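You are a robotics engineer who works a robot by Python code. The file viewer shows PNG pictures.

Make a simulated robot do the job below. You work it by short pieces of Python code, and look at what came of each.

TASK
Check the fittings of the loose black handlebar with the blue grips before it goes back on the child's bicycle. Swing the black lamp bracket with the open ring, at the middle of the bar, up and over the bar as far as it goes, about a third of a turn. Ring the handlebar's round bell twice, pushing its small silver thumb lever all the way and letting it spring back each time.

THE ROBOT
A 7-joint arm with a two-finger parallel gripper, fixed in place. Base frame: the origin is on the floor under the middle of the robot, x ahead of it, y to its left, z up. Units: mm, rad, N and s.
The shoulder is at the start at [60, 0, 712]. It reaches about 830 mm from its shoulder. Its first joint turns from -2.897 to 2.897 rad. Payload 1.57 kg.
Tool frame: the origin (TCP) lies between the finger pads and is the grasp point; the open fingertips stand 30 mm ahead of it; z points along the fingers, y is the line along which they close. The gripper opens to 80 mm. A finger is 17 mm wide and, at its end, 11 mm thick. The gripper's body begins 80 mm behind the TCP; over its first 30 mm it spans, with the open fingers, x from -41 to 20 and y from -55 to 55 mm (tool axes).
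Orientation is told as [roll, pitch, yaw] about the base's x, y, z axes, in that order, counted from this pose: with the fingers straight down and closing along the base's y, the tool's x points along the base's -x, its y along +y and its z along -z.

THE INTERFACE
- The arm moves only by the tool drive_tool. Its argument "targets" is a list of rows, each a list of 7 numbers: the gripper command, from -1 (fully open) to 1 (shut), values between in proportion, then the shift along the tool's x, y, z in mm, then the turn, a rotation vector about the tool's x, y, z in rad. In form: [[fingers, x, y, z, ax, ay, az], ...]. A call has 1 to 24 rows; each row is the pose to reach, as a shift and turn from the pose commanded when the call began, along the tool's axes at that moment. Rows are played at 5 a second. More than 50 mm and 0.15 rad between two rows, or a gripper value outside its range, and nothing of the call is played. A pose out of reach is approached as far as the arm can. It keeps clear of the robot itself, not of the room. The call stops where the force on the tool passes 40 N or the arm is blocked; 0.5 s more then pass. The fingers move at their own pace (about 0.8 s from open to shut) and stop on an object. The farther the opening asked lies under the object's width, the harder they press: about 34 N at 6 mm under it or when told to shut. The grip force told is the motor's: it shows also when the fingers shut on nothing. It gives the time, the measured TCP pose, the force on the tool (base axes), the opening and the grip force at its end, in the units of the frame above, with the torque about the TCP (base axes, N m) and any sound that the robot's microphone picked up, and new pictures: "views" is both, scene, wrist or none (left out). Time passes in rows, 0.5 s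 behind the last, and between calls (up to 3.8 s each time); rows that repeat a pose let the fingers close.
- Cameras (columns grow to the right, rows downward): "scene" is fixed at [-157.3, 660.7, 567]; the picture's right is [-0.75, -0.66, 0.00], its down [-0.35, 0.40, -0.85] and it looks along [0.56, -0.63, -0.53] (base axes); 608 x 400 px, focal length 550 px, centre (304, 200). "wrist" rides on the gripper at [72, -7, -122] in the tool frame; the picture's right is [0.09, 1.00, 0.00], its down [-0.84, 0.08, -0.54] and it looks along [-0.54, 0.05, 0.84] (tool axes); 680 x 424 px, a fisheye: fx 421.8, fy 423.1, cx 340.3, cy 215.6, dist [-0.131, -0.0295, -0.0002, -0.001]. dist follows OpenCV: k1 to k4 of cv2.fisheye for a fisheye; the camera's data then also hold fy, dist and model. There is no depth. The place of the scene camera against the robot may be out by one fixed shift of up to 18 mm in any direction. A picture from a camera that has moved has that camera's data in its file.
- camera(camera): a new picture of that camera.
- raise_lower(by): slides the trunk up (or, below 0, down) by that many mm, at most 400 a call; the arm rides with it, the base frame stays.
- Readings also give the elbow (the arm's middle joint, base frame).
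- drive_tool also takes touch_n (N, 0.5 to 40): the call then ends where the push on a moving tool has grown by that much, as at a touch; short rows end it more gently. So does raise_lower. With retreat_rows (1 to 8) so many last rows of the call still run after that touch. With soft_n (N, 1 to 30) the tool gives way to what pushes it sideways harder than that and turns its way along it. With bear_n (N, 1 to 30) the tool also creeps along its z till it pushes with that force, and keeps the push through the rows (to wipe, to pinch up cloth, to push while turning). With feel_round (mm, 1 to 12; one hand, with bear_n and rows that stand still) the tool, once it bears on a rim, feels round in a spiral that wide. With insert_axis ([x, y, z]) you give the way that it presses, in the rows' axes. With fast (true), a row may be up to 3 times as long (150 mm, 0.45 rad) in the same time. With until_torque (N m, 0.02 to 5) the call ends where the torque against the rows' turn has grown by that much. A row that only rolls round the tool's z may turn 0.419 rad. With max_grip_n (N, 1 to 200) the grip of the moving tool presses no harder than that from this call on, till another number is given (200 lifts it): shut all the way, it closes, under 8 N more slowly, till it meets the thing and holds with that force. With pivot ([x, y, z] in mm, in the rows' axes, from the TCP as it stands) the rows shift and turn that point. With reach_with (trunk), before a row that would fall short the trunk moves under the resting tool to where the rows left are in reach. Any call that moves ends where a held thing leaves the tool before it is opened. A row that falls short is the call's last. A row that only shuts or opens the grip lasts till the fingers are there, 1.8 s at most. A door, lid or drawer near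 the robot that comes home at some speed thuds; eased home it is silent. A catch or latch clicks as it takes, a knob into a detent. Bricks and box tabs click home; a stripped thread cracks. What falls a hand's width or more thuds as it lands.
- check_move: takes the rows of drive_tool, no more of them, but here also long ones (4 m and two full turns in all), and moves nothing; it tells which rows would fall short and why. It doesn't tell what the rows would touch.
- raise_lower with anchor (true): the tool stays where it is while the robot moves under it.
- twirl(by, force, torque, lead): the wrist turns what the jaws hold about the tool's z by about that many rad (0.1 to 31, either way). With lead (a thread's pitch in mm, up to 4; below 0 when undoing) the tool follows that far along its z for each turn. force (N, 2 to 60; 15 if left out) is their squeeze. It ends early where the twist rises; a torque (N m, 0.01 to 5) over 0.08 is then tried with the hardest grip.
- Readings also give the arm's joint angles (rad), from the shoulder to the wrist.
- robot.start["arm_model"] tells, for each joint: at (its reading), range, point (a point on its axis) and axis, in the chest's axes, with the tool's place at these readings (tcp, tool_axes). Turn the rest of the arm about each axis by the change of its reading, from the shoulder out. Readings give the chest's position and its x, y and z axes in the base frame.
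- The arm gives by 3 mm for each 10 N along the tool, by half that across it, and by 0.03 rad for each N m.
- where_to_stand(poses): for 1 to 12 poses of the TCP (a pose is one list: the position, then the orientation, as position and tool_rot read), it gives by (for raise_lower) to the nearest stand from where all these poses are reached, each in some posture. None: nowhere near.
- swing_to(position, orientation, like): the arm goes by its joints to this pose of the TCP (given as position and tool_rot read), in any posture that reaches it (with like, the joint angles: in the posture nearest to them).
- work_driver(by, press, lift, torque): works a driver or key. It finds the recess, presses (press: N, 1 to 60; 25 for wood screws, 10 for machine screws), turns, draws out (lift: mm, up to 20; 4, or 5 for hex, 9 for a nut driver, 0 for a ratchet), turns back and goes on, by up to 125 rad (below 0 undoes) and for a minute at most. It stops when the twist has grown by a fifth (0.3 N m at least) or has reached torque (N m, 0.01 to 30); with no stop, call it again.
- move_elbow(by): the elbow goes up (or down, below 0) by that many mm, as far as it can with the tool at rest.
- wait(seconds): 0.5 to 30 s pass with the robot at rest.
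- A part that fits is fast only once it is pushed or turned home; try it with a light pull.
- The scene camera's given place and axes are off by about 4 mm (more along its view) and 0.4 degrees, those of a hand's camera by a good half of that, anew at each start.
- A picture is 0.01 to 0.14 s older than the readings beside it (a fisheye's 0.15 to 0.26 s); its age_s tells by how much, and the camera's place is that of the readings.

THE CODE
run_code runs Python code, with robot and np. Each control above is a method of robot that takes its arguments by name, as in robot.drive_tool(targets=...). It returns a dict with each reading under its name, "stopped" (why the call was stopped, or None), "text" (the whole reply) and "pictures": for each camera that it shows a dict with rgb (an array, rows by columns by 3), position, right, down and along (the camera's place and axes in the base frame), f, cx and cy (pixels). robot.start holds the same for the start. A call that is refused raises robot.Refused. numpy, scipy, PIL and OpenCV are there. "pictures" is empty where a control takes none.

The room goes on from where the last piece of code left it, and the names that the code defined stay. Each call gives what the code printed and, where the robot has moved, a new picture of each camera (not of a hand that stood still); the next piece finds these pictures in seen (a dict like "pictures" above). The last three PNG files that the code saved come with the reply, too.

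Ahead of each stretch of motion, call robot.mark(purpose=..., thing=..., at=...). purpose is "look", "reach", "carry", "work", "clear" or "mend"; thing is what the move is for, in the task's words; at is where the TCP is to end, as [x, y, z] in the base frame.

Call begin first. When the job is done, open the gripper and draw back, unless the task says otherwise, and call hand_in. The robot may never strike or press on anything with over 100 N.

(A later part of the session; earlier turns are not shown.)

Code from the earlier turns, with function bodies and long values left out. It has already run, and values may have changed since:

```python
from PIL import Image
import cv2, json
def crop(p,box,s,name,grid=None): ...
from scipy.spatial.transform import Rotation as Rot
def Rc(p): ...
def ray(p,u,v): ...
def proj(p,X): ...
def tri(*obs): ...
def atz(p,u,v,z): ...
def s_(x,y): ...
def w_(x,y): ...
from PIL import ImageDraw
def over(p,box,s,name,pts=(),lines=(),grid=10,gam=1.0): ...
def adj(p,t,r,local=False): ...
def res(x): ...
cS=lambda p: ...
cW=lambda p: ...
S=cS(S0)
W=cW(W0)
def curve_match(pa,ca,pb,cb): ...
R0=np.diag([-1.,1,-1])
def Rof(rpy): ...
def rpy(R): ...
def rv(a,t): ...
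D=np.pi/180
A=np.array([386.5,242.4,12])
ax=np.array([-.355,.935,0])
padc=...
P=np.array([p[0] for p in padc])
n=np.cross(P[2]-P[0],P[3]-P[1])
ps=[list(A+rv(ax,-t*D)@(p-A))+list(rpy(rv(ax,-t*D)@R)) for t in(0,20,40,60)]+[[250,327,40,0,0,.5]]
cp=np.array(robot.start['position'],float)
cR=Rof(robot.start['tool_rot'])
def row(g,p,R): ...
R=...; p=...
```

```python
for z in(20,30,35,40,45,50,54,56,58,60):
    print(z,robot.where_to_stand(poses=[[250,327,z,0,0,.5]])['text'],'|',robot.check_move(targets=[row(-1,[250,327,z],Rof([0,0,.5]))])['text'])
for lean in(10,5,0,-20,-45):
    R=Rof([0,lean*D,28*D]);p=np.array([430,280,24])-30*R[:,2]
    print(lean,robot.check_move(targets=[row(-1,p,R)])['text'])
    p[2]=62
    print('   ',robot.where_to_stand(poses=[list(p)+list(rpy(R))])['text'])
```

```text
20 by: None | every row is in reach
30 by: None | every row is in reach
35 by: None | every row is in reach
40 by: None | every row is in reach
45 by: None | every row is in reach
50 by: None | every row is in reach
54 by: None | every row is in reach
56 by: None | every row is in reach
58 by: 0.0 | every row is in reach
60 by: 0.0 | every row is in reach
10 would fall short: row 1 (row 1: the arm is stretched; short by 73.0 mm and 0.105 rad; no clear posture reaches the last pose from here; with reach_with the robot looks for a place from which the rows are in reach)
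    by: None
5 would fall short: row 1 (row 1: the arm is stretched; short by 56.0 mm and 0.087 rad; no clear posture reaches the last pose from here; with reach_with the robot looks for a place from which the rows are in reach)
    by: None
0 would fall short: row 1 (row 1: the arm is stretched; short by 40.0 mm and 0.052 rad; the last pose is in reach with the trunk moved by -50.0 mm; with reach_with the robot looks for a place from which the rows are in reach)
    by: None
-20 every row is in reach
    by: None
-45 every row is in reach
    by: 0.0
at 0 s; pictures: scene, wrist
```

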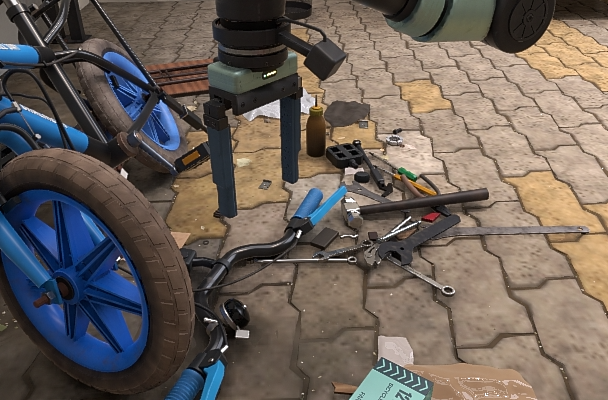

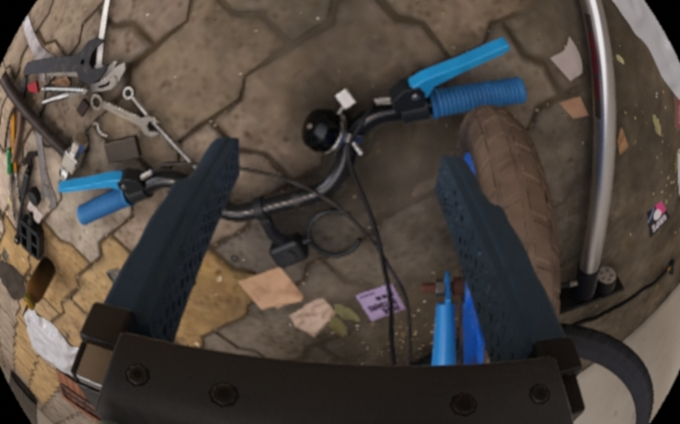

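```python
robot.mark(purpose='reach',thing='black lamp bracket',at=[430,280,54])
r=robot.raise_lower(by=-82);print(r['text'])
W1=cW(robot.camera(camera='wrist')['pictures']['wrist']);S1=cS(robot.camera(camera='scene')['pictures']['scene'])
print(proj(W1,[[430,280,34],[275,296,37]]))
over(W1,(210,200,410,330),7,'a.png',gam=.6)
over(W1,(280,100,410,220),9,'b.png',[P],gam=.6)
```

```text
time: 1.6
position: [210.1, 316.7, 199.4]
tool_rot: [0.0, 0.0, 0.0]
force: [-0.2, 0.8, 0.0]
moment: [-0.03, 0.0, -0.03]
gripper_width: 80.0
gripper_force: 0.0
joint angles: [-0.871, 0.115, -0.279, 1.862, 0.035, -1.972, 1.161]
elbow: [93.4, 55.2, 334.5]
trunk travel left (down, up): [-5.0, 985.0]
chest position: [-0.6, 0.1, 629.9]
chest axes: [[1.0, 0.0, 0.0], [0.0, 1.0, 0.0], [0.0, 0.0, 1.0]]
[[280.028 304.727]
 [302.324 161.264]]
at 2 s; pictures: scene, wrist, a.png, b.png
```

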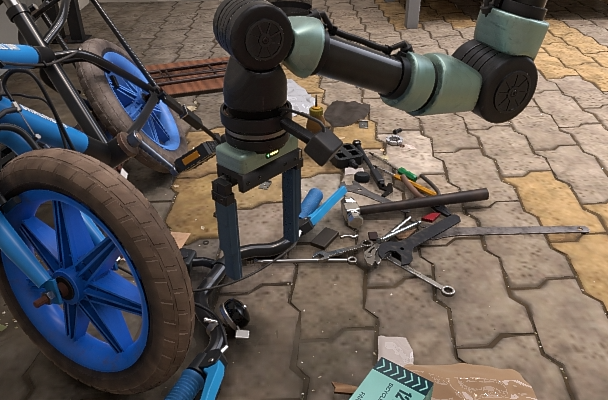

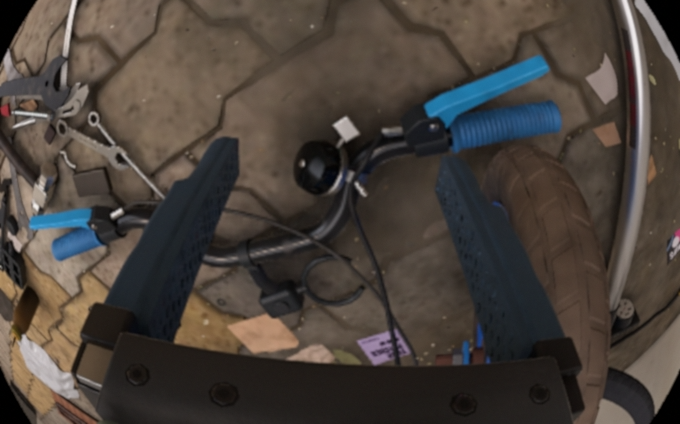

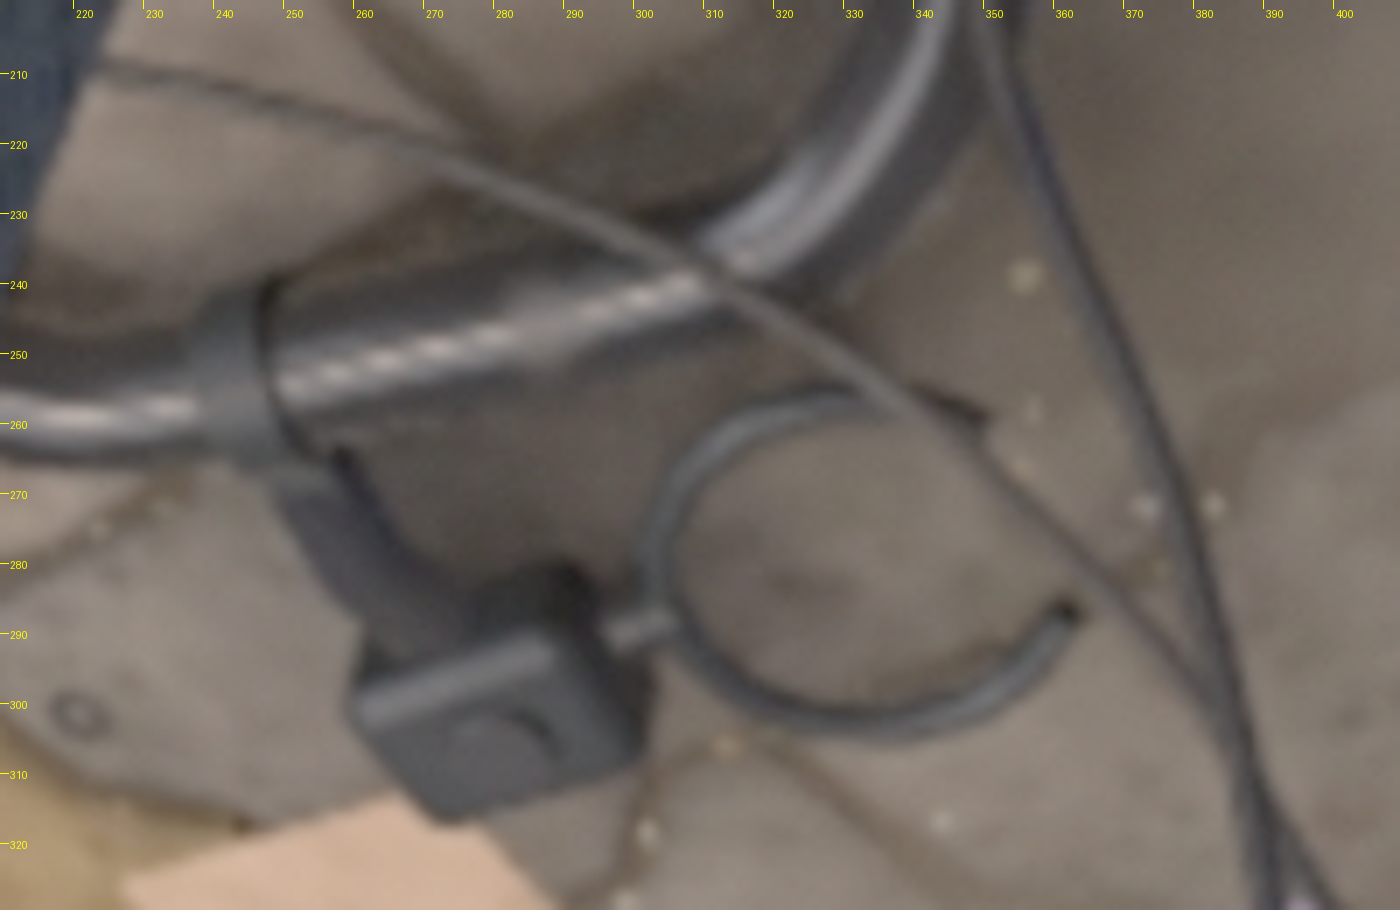

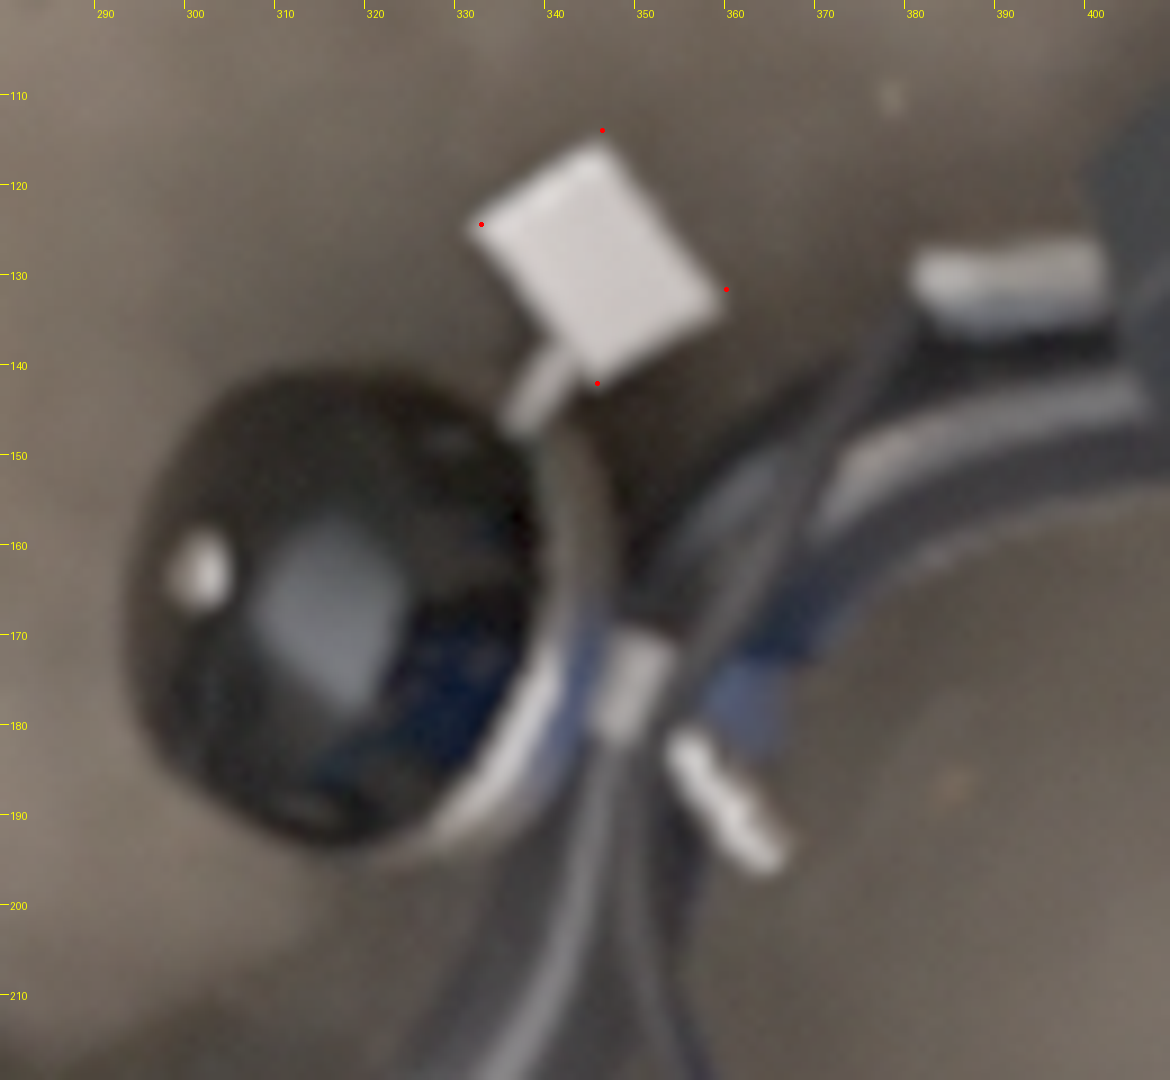

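```python
AM=robot.start['arm_model']
def fk(r):
    q=np.array(r['joint angles']);p=np.array(AM['tcp']);R=np.array(AM['tool_axes']).T
    for i in range(6,-1,-1):
        Q=rv(AM['axis'][i],q[i]-AM['at'][i]);o=np.array(AM['point'][i]);p=o+Q@(p-o);R=Q@R
    return p+[0,0,r['chest position'][2]],R
print(fk(r)[0])
cp=np.array([209.6,317.6,199.3]);cR=R0.copy()
G=lambda w:1-w/40
def go(poses,**kw):
    global cp,cR
    r=robot.drive_tool(targets=[row(*q) for q in poses],**kw)
    print(r['text'])
    if r['stopped']: cp,cR=fk(r)
    else: cp,cR=np.array(poses[-1][1],float),poses[-1][2]
    print('cmd',cp,rpy(cR)/D,'fk',fk(r)[0],rpy(fk(r)[1])/D)
    return r
def path(g0,g1,p1,R1,n,via=None,p0=None,Rs=None):
    p0=cp if p0 is None else np.array(p0,float);Rs=cR if Rs is None else Rs
    w=Rot.from_matrix(Rs.T@R1).as_rotvec();out=[];p1=np.array(p1,float)
    for i in range(1,n+1):
        t=i/n;s=.5*t+.5*t*t*(3-2*t)
        p=p0+(p1-p0)*s if via is None else (1-s)**2*p0+2*s*(1-s)*np.array(via)+s*s*p1
        out.append((g0+(g1-g0)*s,p,Rs@Rot.from_rotvec(w*s).as_matrix()))
    return out
def snap():
    return cS(robot.camera(camera='scene')['pictures']['scene']),cW(robot.camera(camera='wrist')['pictures']['wrist'])
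robot.mark(purpose='reach',thing='black lamp bracket',at=[430,280,54])
ps=path(-1,G(54),[428,279,92],Rof([0,0,27*D]),10,via=[390,275,165])
print(robot.check_move(targets=[row(*q) for q in ps])['text'])
r=go(ps)
S2,W2=snap()
over(W2,(220,40,520,260),4,'a.png',gam=.6)
```

```text
[209.748 317.685 199.643]
every row is in reach
time: 4.0
position: [428.6, 278.8, 90.4]
tool_rot: [-0.001, 0.0, 0.474]
force: [-0.6, -0.2, -0.3]
moment: [-0.03, 0.0, -0.01]
gripper_width: 53.8
gripper_force: 0.1
joint angles: [-0.55, 0.49, -0.175, 0.974, 0.084, -1.459, 0.22]
elbow: [200.0, 91.3, 380.1]
joints allow a turn about the tool's z of: [2.967, -3.491]
trunk travel left (down, up): [-5.0, 985.0]
chest position: [-0.6, 0.1, 629.9]
chest axes: [[1.0, 0.0, 0.0], [0.0, 1.0, 0.0], [0.0, 0.0, 1.0]]
cmd [428. 279.  92.] [ 0.  0. 27.] fk [427.416 278.949  90.399] [ 0.071  0.082 27.226]
at 4 s; pictures: scene, wrist, a.png
```

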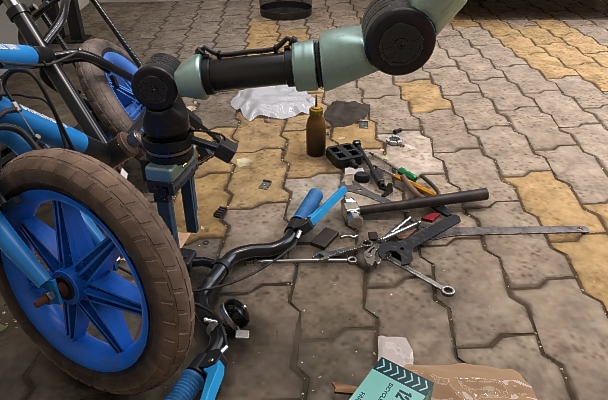

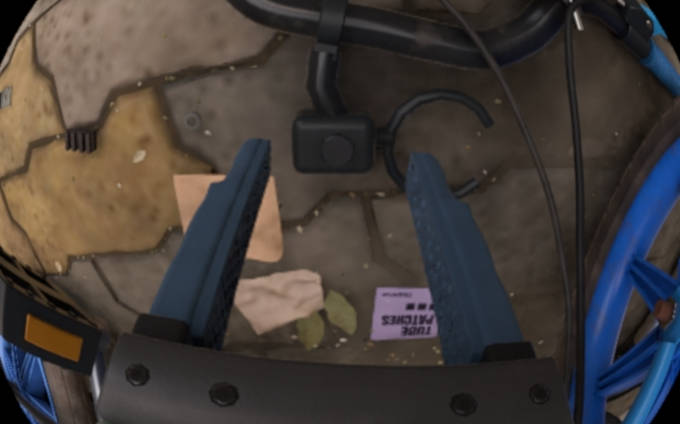

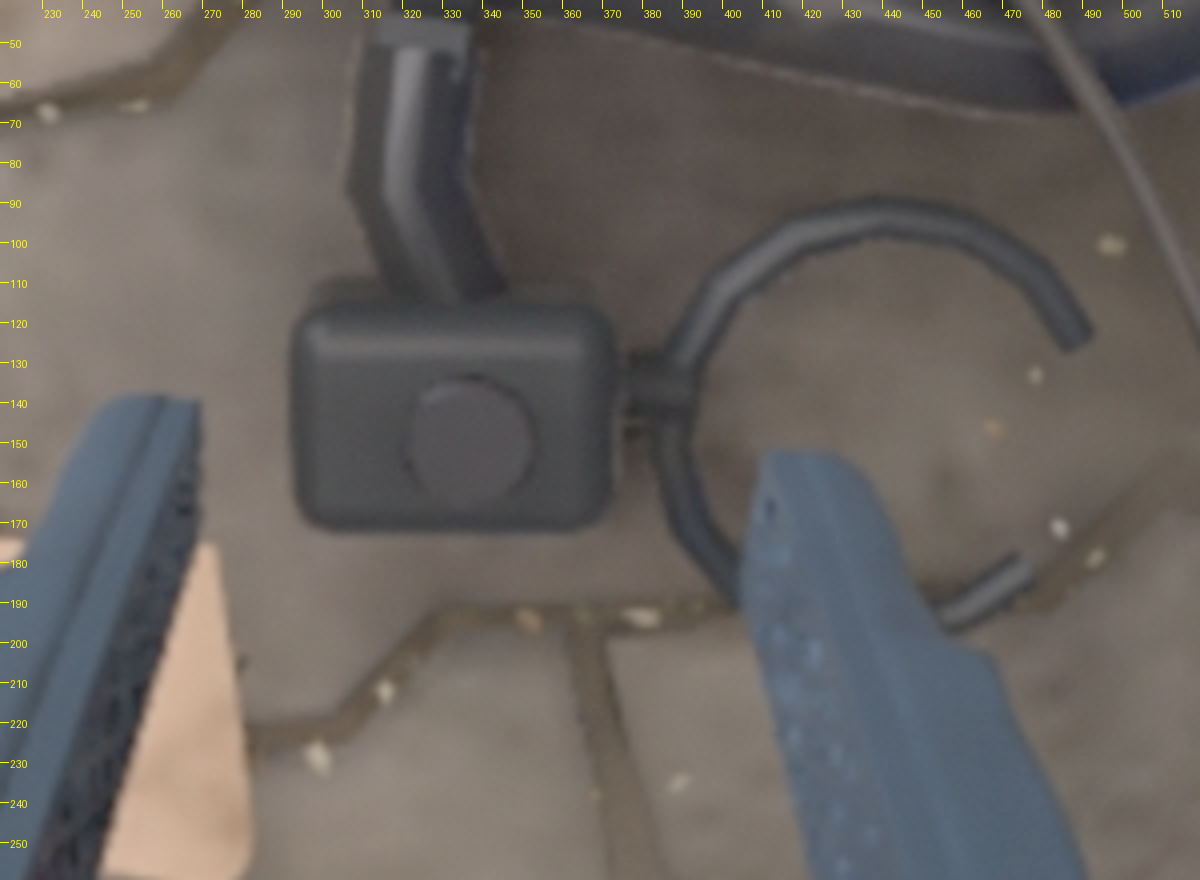

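```python
print('washer',tri((W,234,258),(W1,220.5,301.5),(W2,193,121),(S,205.3,242.1)))
print('speck',tri((W,306.5,273.5),(W1,302,318.3),(W2,315.8,212)))
print('speck',tri((W,353.8,196.3),(W1,356,238.7),(W2,497.3,100.7)))
print('speck',tri((W,368.7,226.8),(W1,373,271.8),(W2,484.3,171.3)))
print('ring end out',tri((W,358.5,239),(W1,361.8,287),(W2,476,180.5)))
print('ring end in',tri((W1,350,260),(W2,489.5,125)))
print('stub',tri((W,305.5,241),(W1,300.5,289.3),(W2,383,138)))
print('disc',tri((W,288,256.5),(W1,280.5,306.5),(W2,337.5,150)))
for z in(34,36): print([atz(W2,*u,z) for u in[(292,125),(374,125),(373,172),(293,172)]])
def topview(p,z,name,box=(330,200,490,380),s=7,gam=.55):
    xs=np.arange(box[0],box[2],1/s);ys=np.arange(box[1],box[3],1/s)
    X,Y=np.meshgrid(xs,ys,indexing='ij');uv=proj(p,np.c_[X.ravel(),Y.ravel(),np.full(X.size,z)]).astype(np.float32).reshape(*X.shape,2)
    im=cv2.remap(p['rgb'],uv[...,0],uv[...,1],cv2.INTER_CUBIC);im=Image.fromarray((255*(im/255.)**gam).astype(np.uint8));d=ImageDraw.Draw(im)
    for x in range(box[0],box[2],10):
        d.text((2,(x-box[0])*s),str(x),fill='yellow')
        for y in range(box[1],box[3],10): d.ellipse([(y-box[1])*s-1,(x-box[0])*s-1,(y-box[1])*s+1,(x-box[0])*s+1],fill='yellow')
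    for y in range(box[1],box[3],10): d.text(((y-box[1])*s,2),str(y),fill='yellow')
    im.save(name)
def circ(c,a,r,n=40):
    a=np.array(a,float)/np.linalg.norm(a);u=np.cross(a,[.01,0,1]);u/=np.linalg.norm(u);v=np.cross(a,u);t=np.linspace(0,2*np.pi,n)[:,None]
    return c+r*(np.cos(t)*u+np.sin(t)*v)
def sil(p,c,a,r,t0,t1):
    n=np.cross(a,c-p['position']);n/=np.linalg.norm(n);t=np.linspace(t0,t1,10)[:,None]
    return [c+t*a+r*n,c+t*a-r*n]
for p,box,s,nm in((W2,(250,0,530,200),5,'a.png'),(W1,(210,200,410,330),6,'b.png'),(S,(165,235,255,305),12,'c.png')):
    over(p,box,s,nm,[],sil(p,A,ax,11.1,-10,70)+[circ(A+5*ax,ax,13),circ(A-5*ax,ax,13)],gam=.5)
```

```text
washer (array([471.97 , 208.334,  -1.127]), [0.2, 1.0, 2.0, 0.8])
speck (array([489.657, 301.298,  -5.152]), [0.2, 0.7, 0.6])
speck (array([370.11 , 348.454,  -2.438]), [0.3, 0.2, 0.0])
speck (array([409.242, 370.351,  -2.006]), [0.6, 0.4, 0.5])
ring end out (array([412.661, 358.212,  18.152]), [0.1, 0.1, 0.0])
ring end in (array([383.02 , 344.066,  15.139]), [0.7, 0.7])
stub (array([420.251, 299.378,  20.11 ]), [0.7, 0.6, 1.2])
disc (array([432.88 , 280.996,  34.181]), [0.3, 0.7, 1.0])
[array([433.834, 257.735,  34.   ]), array([414.057, 289.068,  34.   ]), array([434.074, 302.187,  34.   ]), array([454.419, 270.078,  34.   ])]
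[array([433.078, 257.542,  36.   ]), array([413.524, 288.523,  36.   ]), array([433.316, 301.495,  36.   ]), array([453.433, 269.746,  36.   ])]
at 4 s; pictures: a.png, b.png, c.png
```

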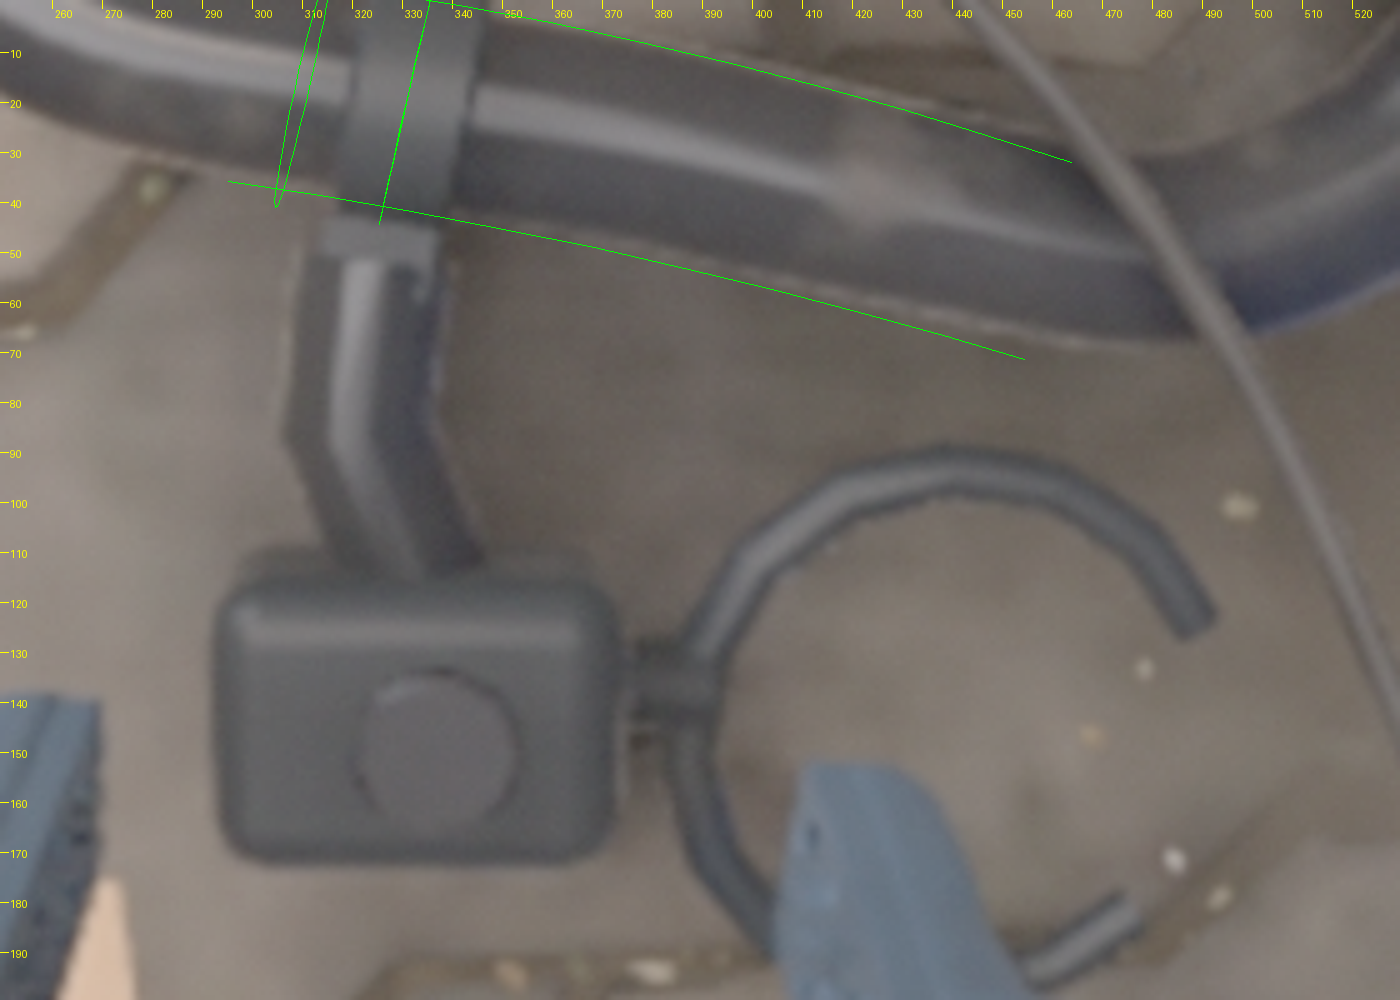

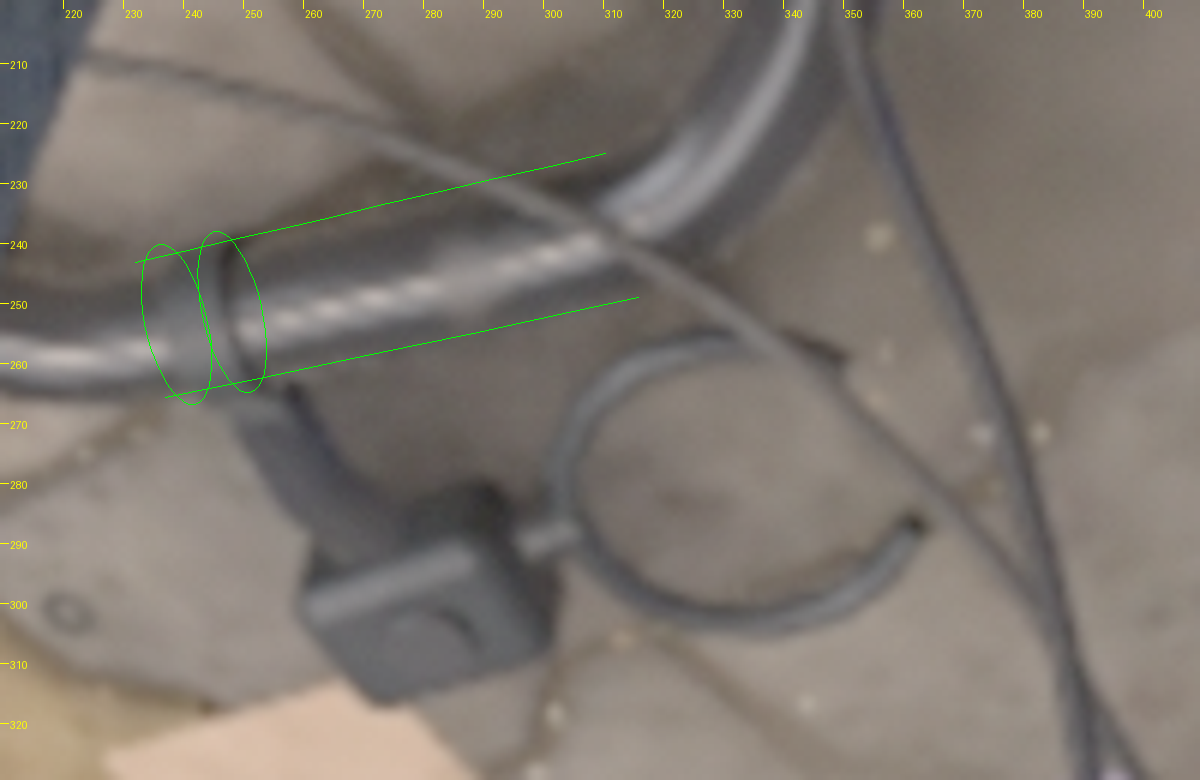

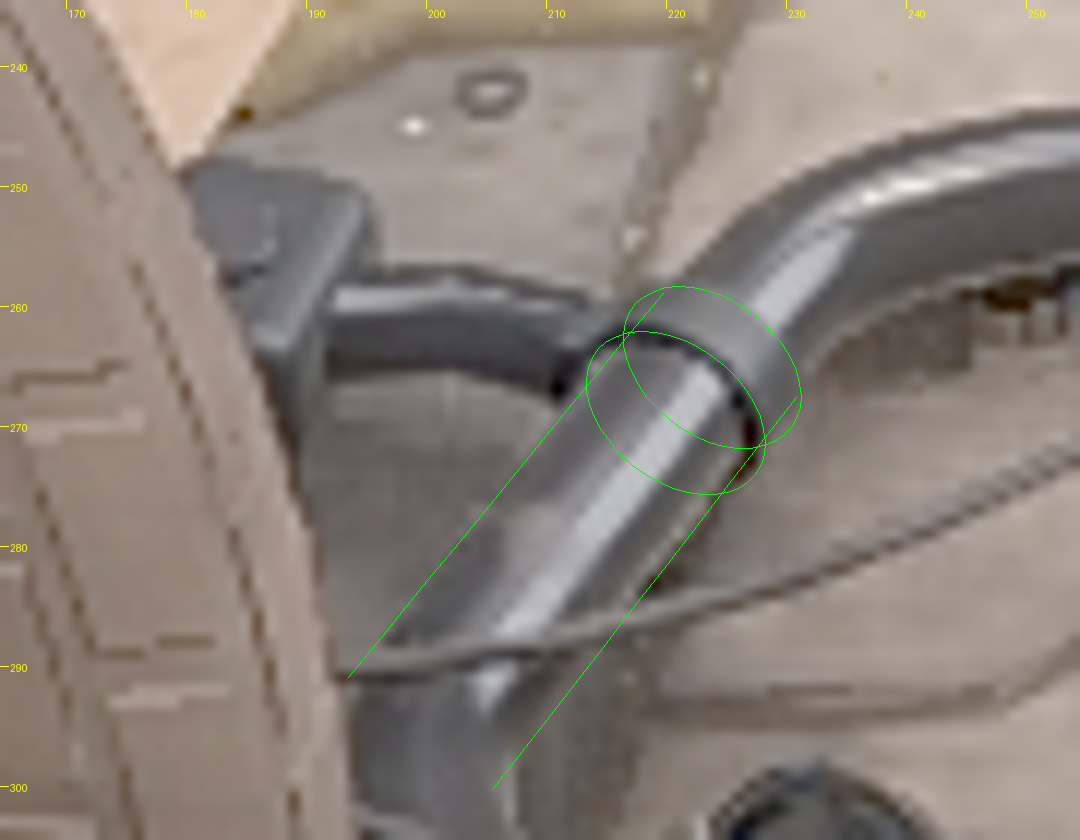

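```python
print(W2['position'],r['position'])
pm=np.array(r['position']);Rm=Rof(r['tool_rot'])
for u in((269.5,139.5),(410,152.5),(269.5,175),(404.5,186)):
    X=atz(W2,*u,pm[2]-30);print(Rm.T@(X-pm))
A=np.array([384,246.5,13.5]);h=21.5*D;ax=np.array([-np.sin(h),np.cos(h),0]);e=np.array([np.cos(h),np.sin(h),0])
Rg=Rof([0,0,32.5*D]);pg=np.array([432.5,279.8,57])
rows=[row(0,pg,Rg)]+[row(0,A+rv(ax,-t*D)@(pg-A),rv(ax,-t*D)@Rg) for t in range(8,66,8)]
print(robot.check_move(targets=rows)['text'])
```

```text
[366.574 240.519 212.12 ] [428.6, 278.8, 90.4]
[  8.269 -27.472  30.027]
[ 7.783 28.465 29.972]
[ -7.541 -27.142  30.027]
[-7.545 28.709 29.971]
every row is in reach
at 4 s; pictures: scene, wrist
```

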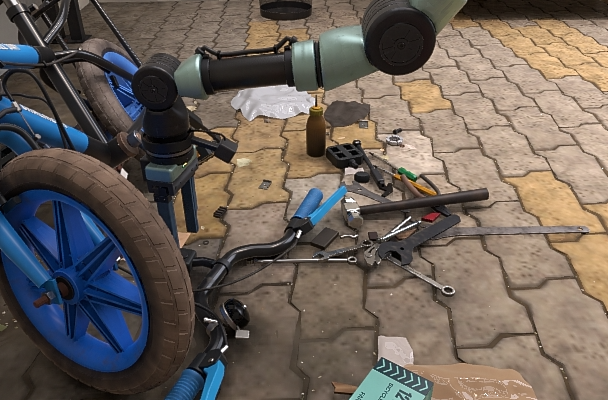

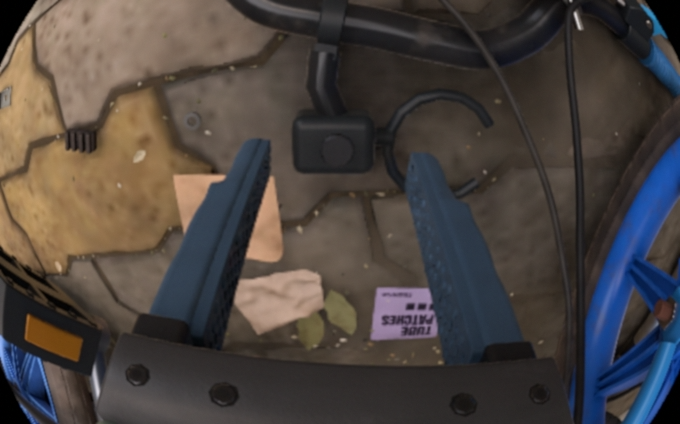

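```python
pg=np.array([432.5,279.2,56.3])
robot.mark(purpose='reach',thing='black lamp bracket',at=list(pg))
r=go(path(G(54),G(47),pg,Rg,7),touch_n=3)
S3,W3=snap()
over(W3,(230,30,510,260),5,'a.png',gam=.5)
```

```text
time: 6.0
position: [431.9, 280.5, 57.6]
tool_rot: [0.0, 0.005, 0.566]
force: [0.1, 0.5, 1.0]
moment: [0.0, 0.0, 0.01]
gripper_width: 48.1
gripper_force: 0.1
joint angles: [-0.562, 0.569, -0.187, 0.73, 0.105, -1.297, 0.124]
elbow: [214.4, 103.2, 391.3]
joints allow a turn about the tool's z of: [2.967, -3.316]
trunk travel left (down, up): [-5.0, 985.0]
chest position: [-0.6, 0.1, 629.9]
chest axes: [[1.0, 0.0, 0.0], [0.0, 1.0, 0.0], [0.0, 0.0, 1.0]]
cmd [432.5 279.2  56.3] [ 0.   0.  32.5] fk [431.874 279.791  56.714] [ 0.007  0.269 32.488]
at 6 s; pictures: scene, wrist, a.png
```

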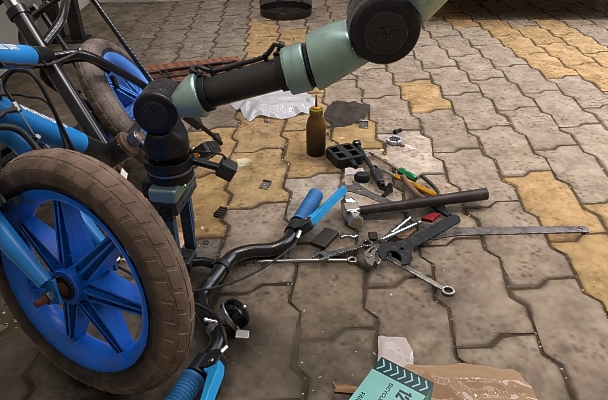

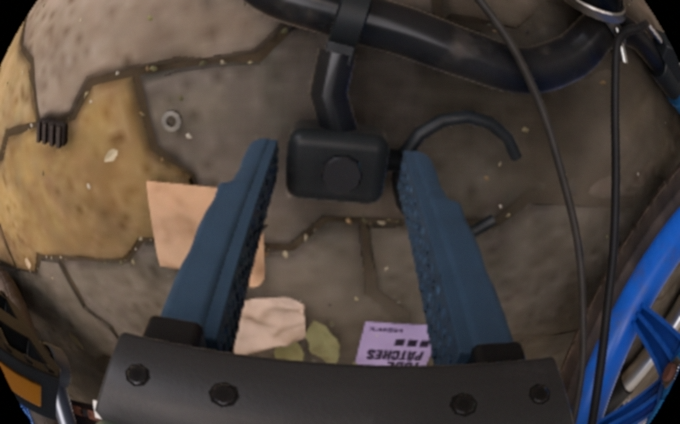

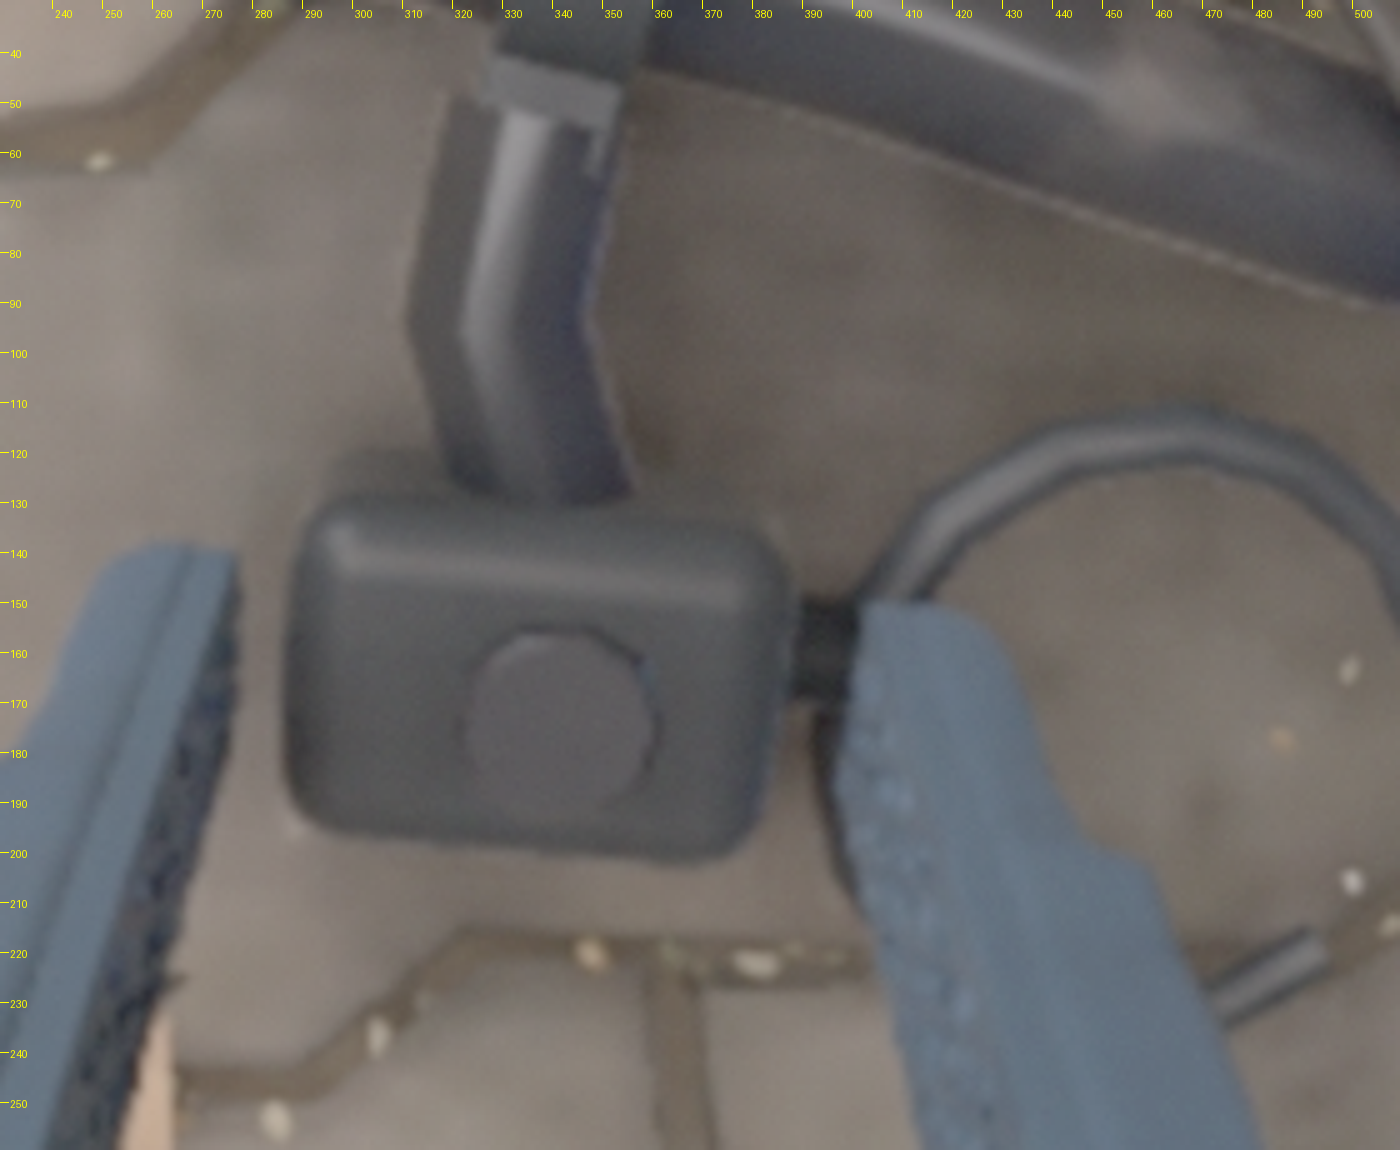

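```python
print('disc',tri((W,288,256.5),(W1,280.5,306.5),(W2,337.5,150),(W3,341.7,174.5)))
print('stub',tri((W,305.5,241),(W1,300.5,289.3),(W2,383,138),(W3,397,160)))
print('ring out',tri((W,358.5,239),(W1,361.8,287),(W2,476,180.5),(W3,494,220)))
print('washer',tri((W,234,258),(W1,220.5,301.5),(W2,193,121),(W3,171.5,121.5)))
print(W3['position'])
over(S3,(165,200,255,305),10,'a.png',[cp+cR@[a,-24,30] for a in(-8.5,8.5)],gam=.5)
```

```text
disc (array([431.974, 280.991,  35.026]), [0.2, 0.6, 1.2, 0.8])
stub (array([418.822, 299.208,  21.5  ]), [0.3, 0.3, 1.9, 1.4])
ring out (array([412.064, 358.018,  18.651]), [0.1, 0.3, 0.5, 0.7])
washer (array([472.951, 208.336,  -2.581]), [0.4, 1.1, 1.6, 0.6])
[374.491 236.464 176.419]
at 6 s; pictures: a.png
```

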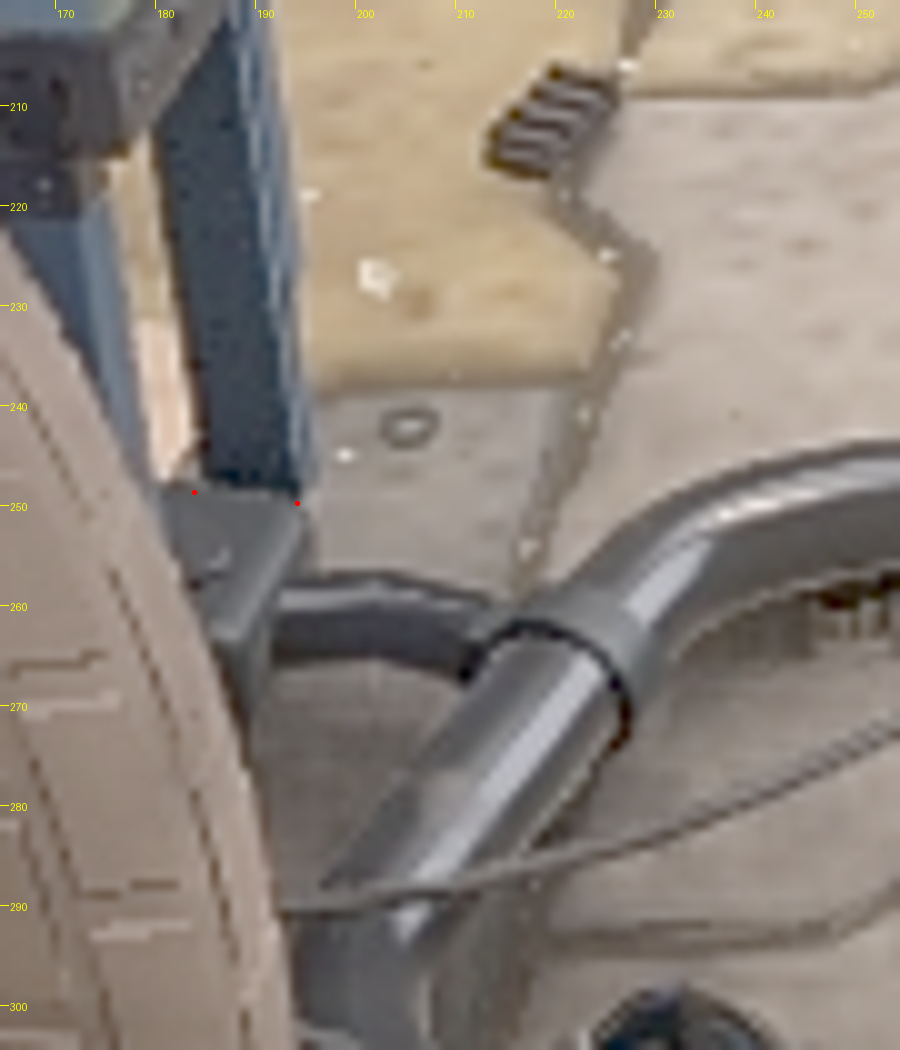

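```python
pg=cp+[0,-.4,-2]
robot.mark(purpose='reach',thing='black lamp bracket',at=list(pg))
r=go([(G(40),pg,Rg),(1,pg,Rg),(1,pg,Rg)],max_grip_n=18)
S4,W4=snap()
over(W4,(230,30,510,260),4,'a.png',gam=.5)
```

```text
time: 7.0
position: [433.8, 278.3, 55.2]
tool_rot: [-0.001, 0.002, 0.568]
force: [-0.2, -0.1, 0.3]
mean force: [-0.18, -0.28, 0.53]
moment: [0.03, 0.01, -0.01]
gripper_width: 39.5
gripper_force: 15.4
joint angles: [-0.56, 0.574, -0.187, 0.716, 0.106, -1.286, 0.12]
elbow: [217.3, 104.5, 394.4]
joints allow a turn about the tool's z of: [2.967, -3.316]
trunk travel left (down, up): [-5.0, 985.0]
chest position: [-0.6, 0.1, 629.9]
chest axes: [[1.0, 0.0, 0.0], [0.0, 1.0, 0.0], [0.0, 0.0, 1.0]]
cmd [432.5 278.8  54.3] [ 0.   0.  32.5] fk [433.342 278.91   55.144] [ 0.017  0.153 32.505]
at 7 s; pictures: scene, wrist, a.png
```

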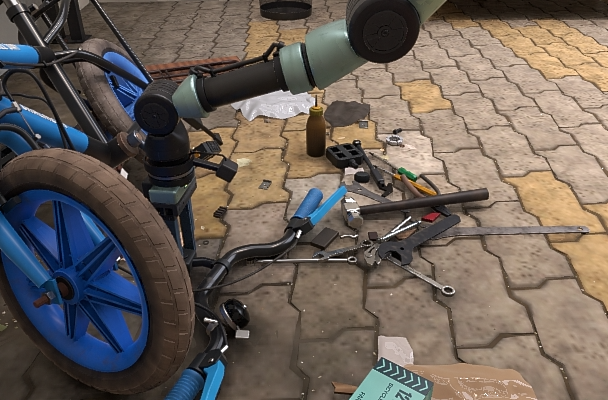

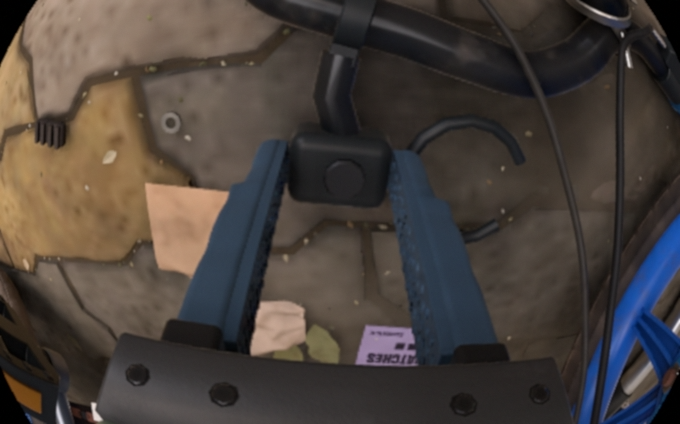

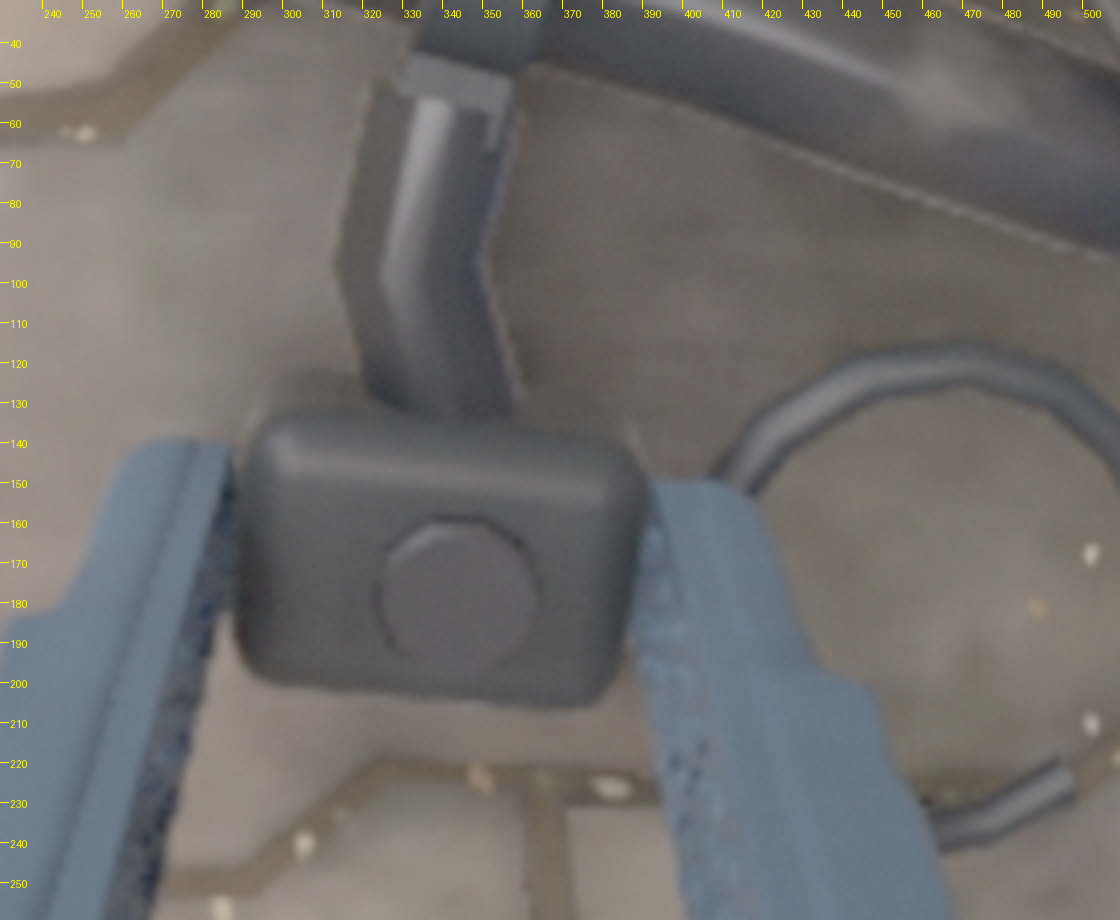

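```python
p_a,R_a=cp.copy(),cR.copy()
Ac=A+[-.3,0,-.5]
def arc(p,R,ts,g=1): return [(g,Ac+rv(ax,-t*D)@(p-Ac),rv(ax,-t*D)@R) for t in ts]
ps=arc(p_a,R_a,[3,7,12,17,22,27,32,36])
robot.mark(purpose='work',thing='black lamp bracket',at=list(arc(p_a,R_a,[62])[0][1]))
r=go(ps,touch_n=8)
S5,W5=snap()
over(W5,(230,0,550,260),4,'a.png',gam=.5)
over(S5,(150,170,360,400),5,'b.png',gam=.6)
```

```text
time: 9.3
position: [412.9, 270.3, 79.7]
tool_rot: [-0.089, -0.492, 0.577]
force: [0.7, 0.3, -0.3]
moment: [0.06, -0.1, -0.21]
gripper_width: 39.3
gripper_force: 16.8
joint angles: [-0.515, 0.049, -0.236, 1.443, -0.187, -1.026, 0.258]
elbow: [96.2, 28.5, 332.6]
joints allow a turn about the tool's z of: [2.618, -3.142]
trunk travel left (down, up): [-5.0, 985.0]
chest position: [-0.6, 0.1, 629.8]
chest axes: [[1.0, 0.0, -0.0001], [0.0, 1.0, -0.0001], [0.0001, 0.0001, 1.0]]
stopped in row 8: the force on the tool changed by as much as was asked; the commanded pose now lies on the row's line, as far along as the tool got
cmd [411.983 270.817  79.951] [ -5.097 -28.261  33.06 ] fk [411.983 270.817  79.951] [ -5.097 -28.261  33.06 ]
at 9 s; pictures: scene, wrist, a.png, b.png
```

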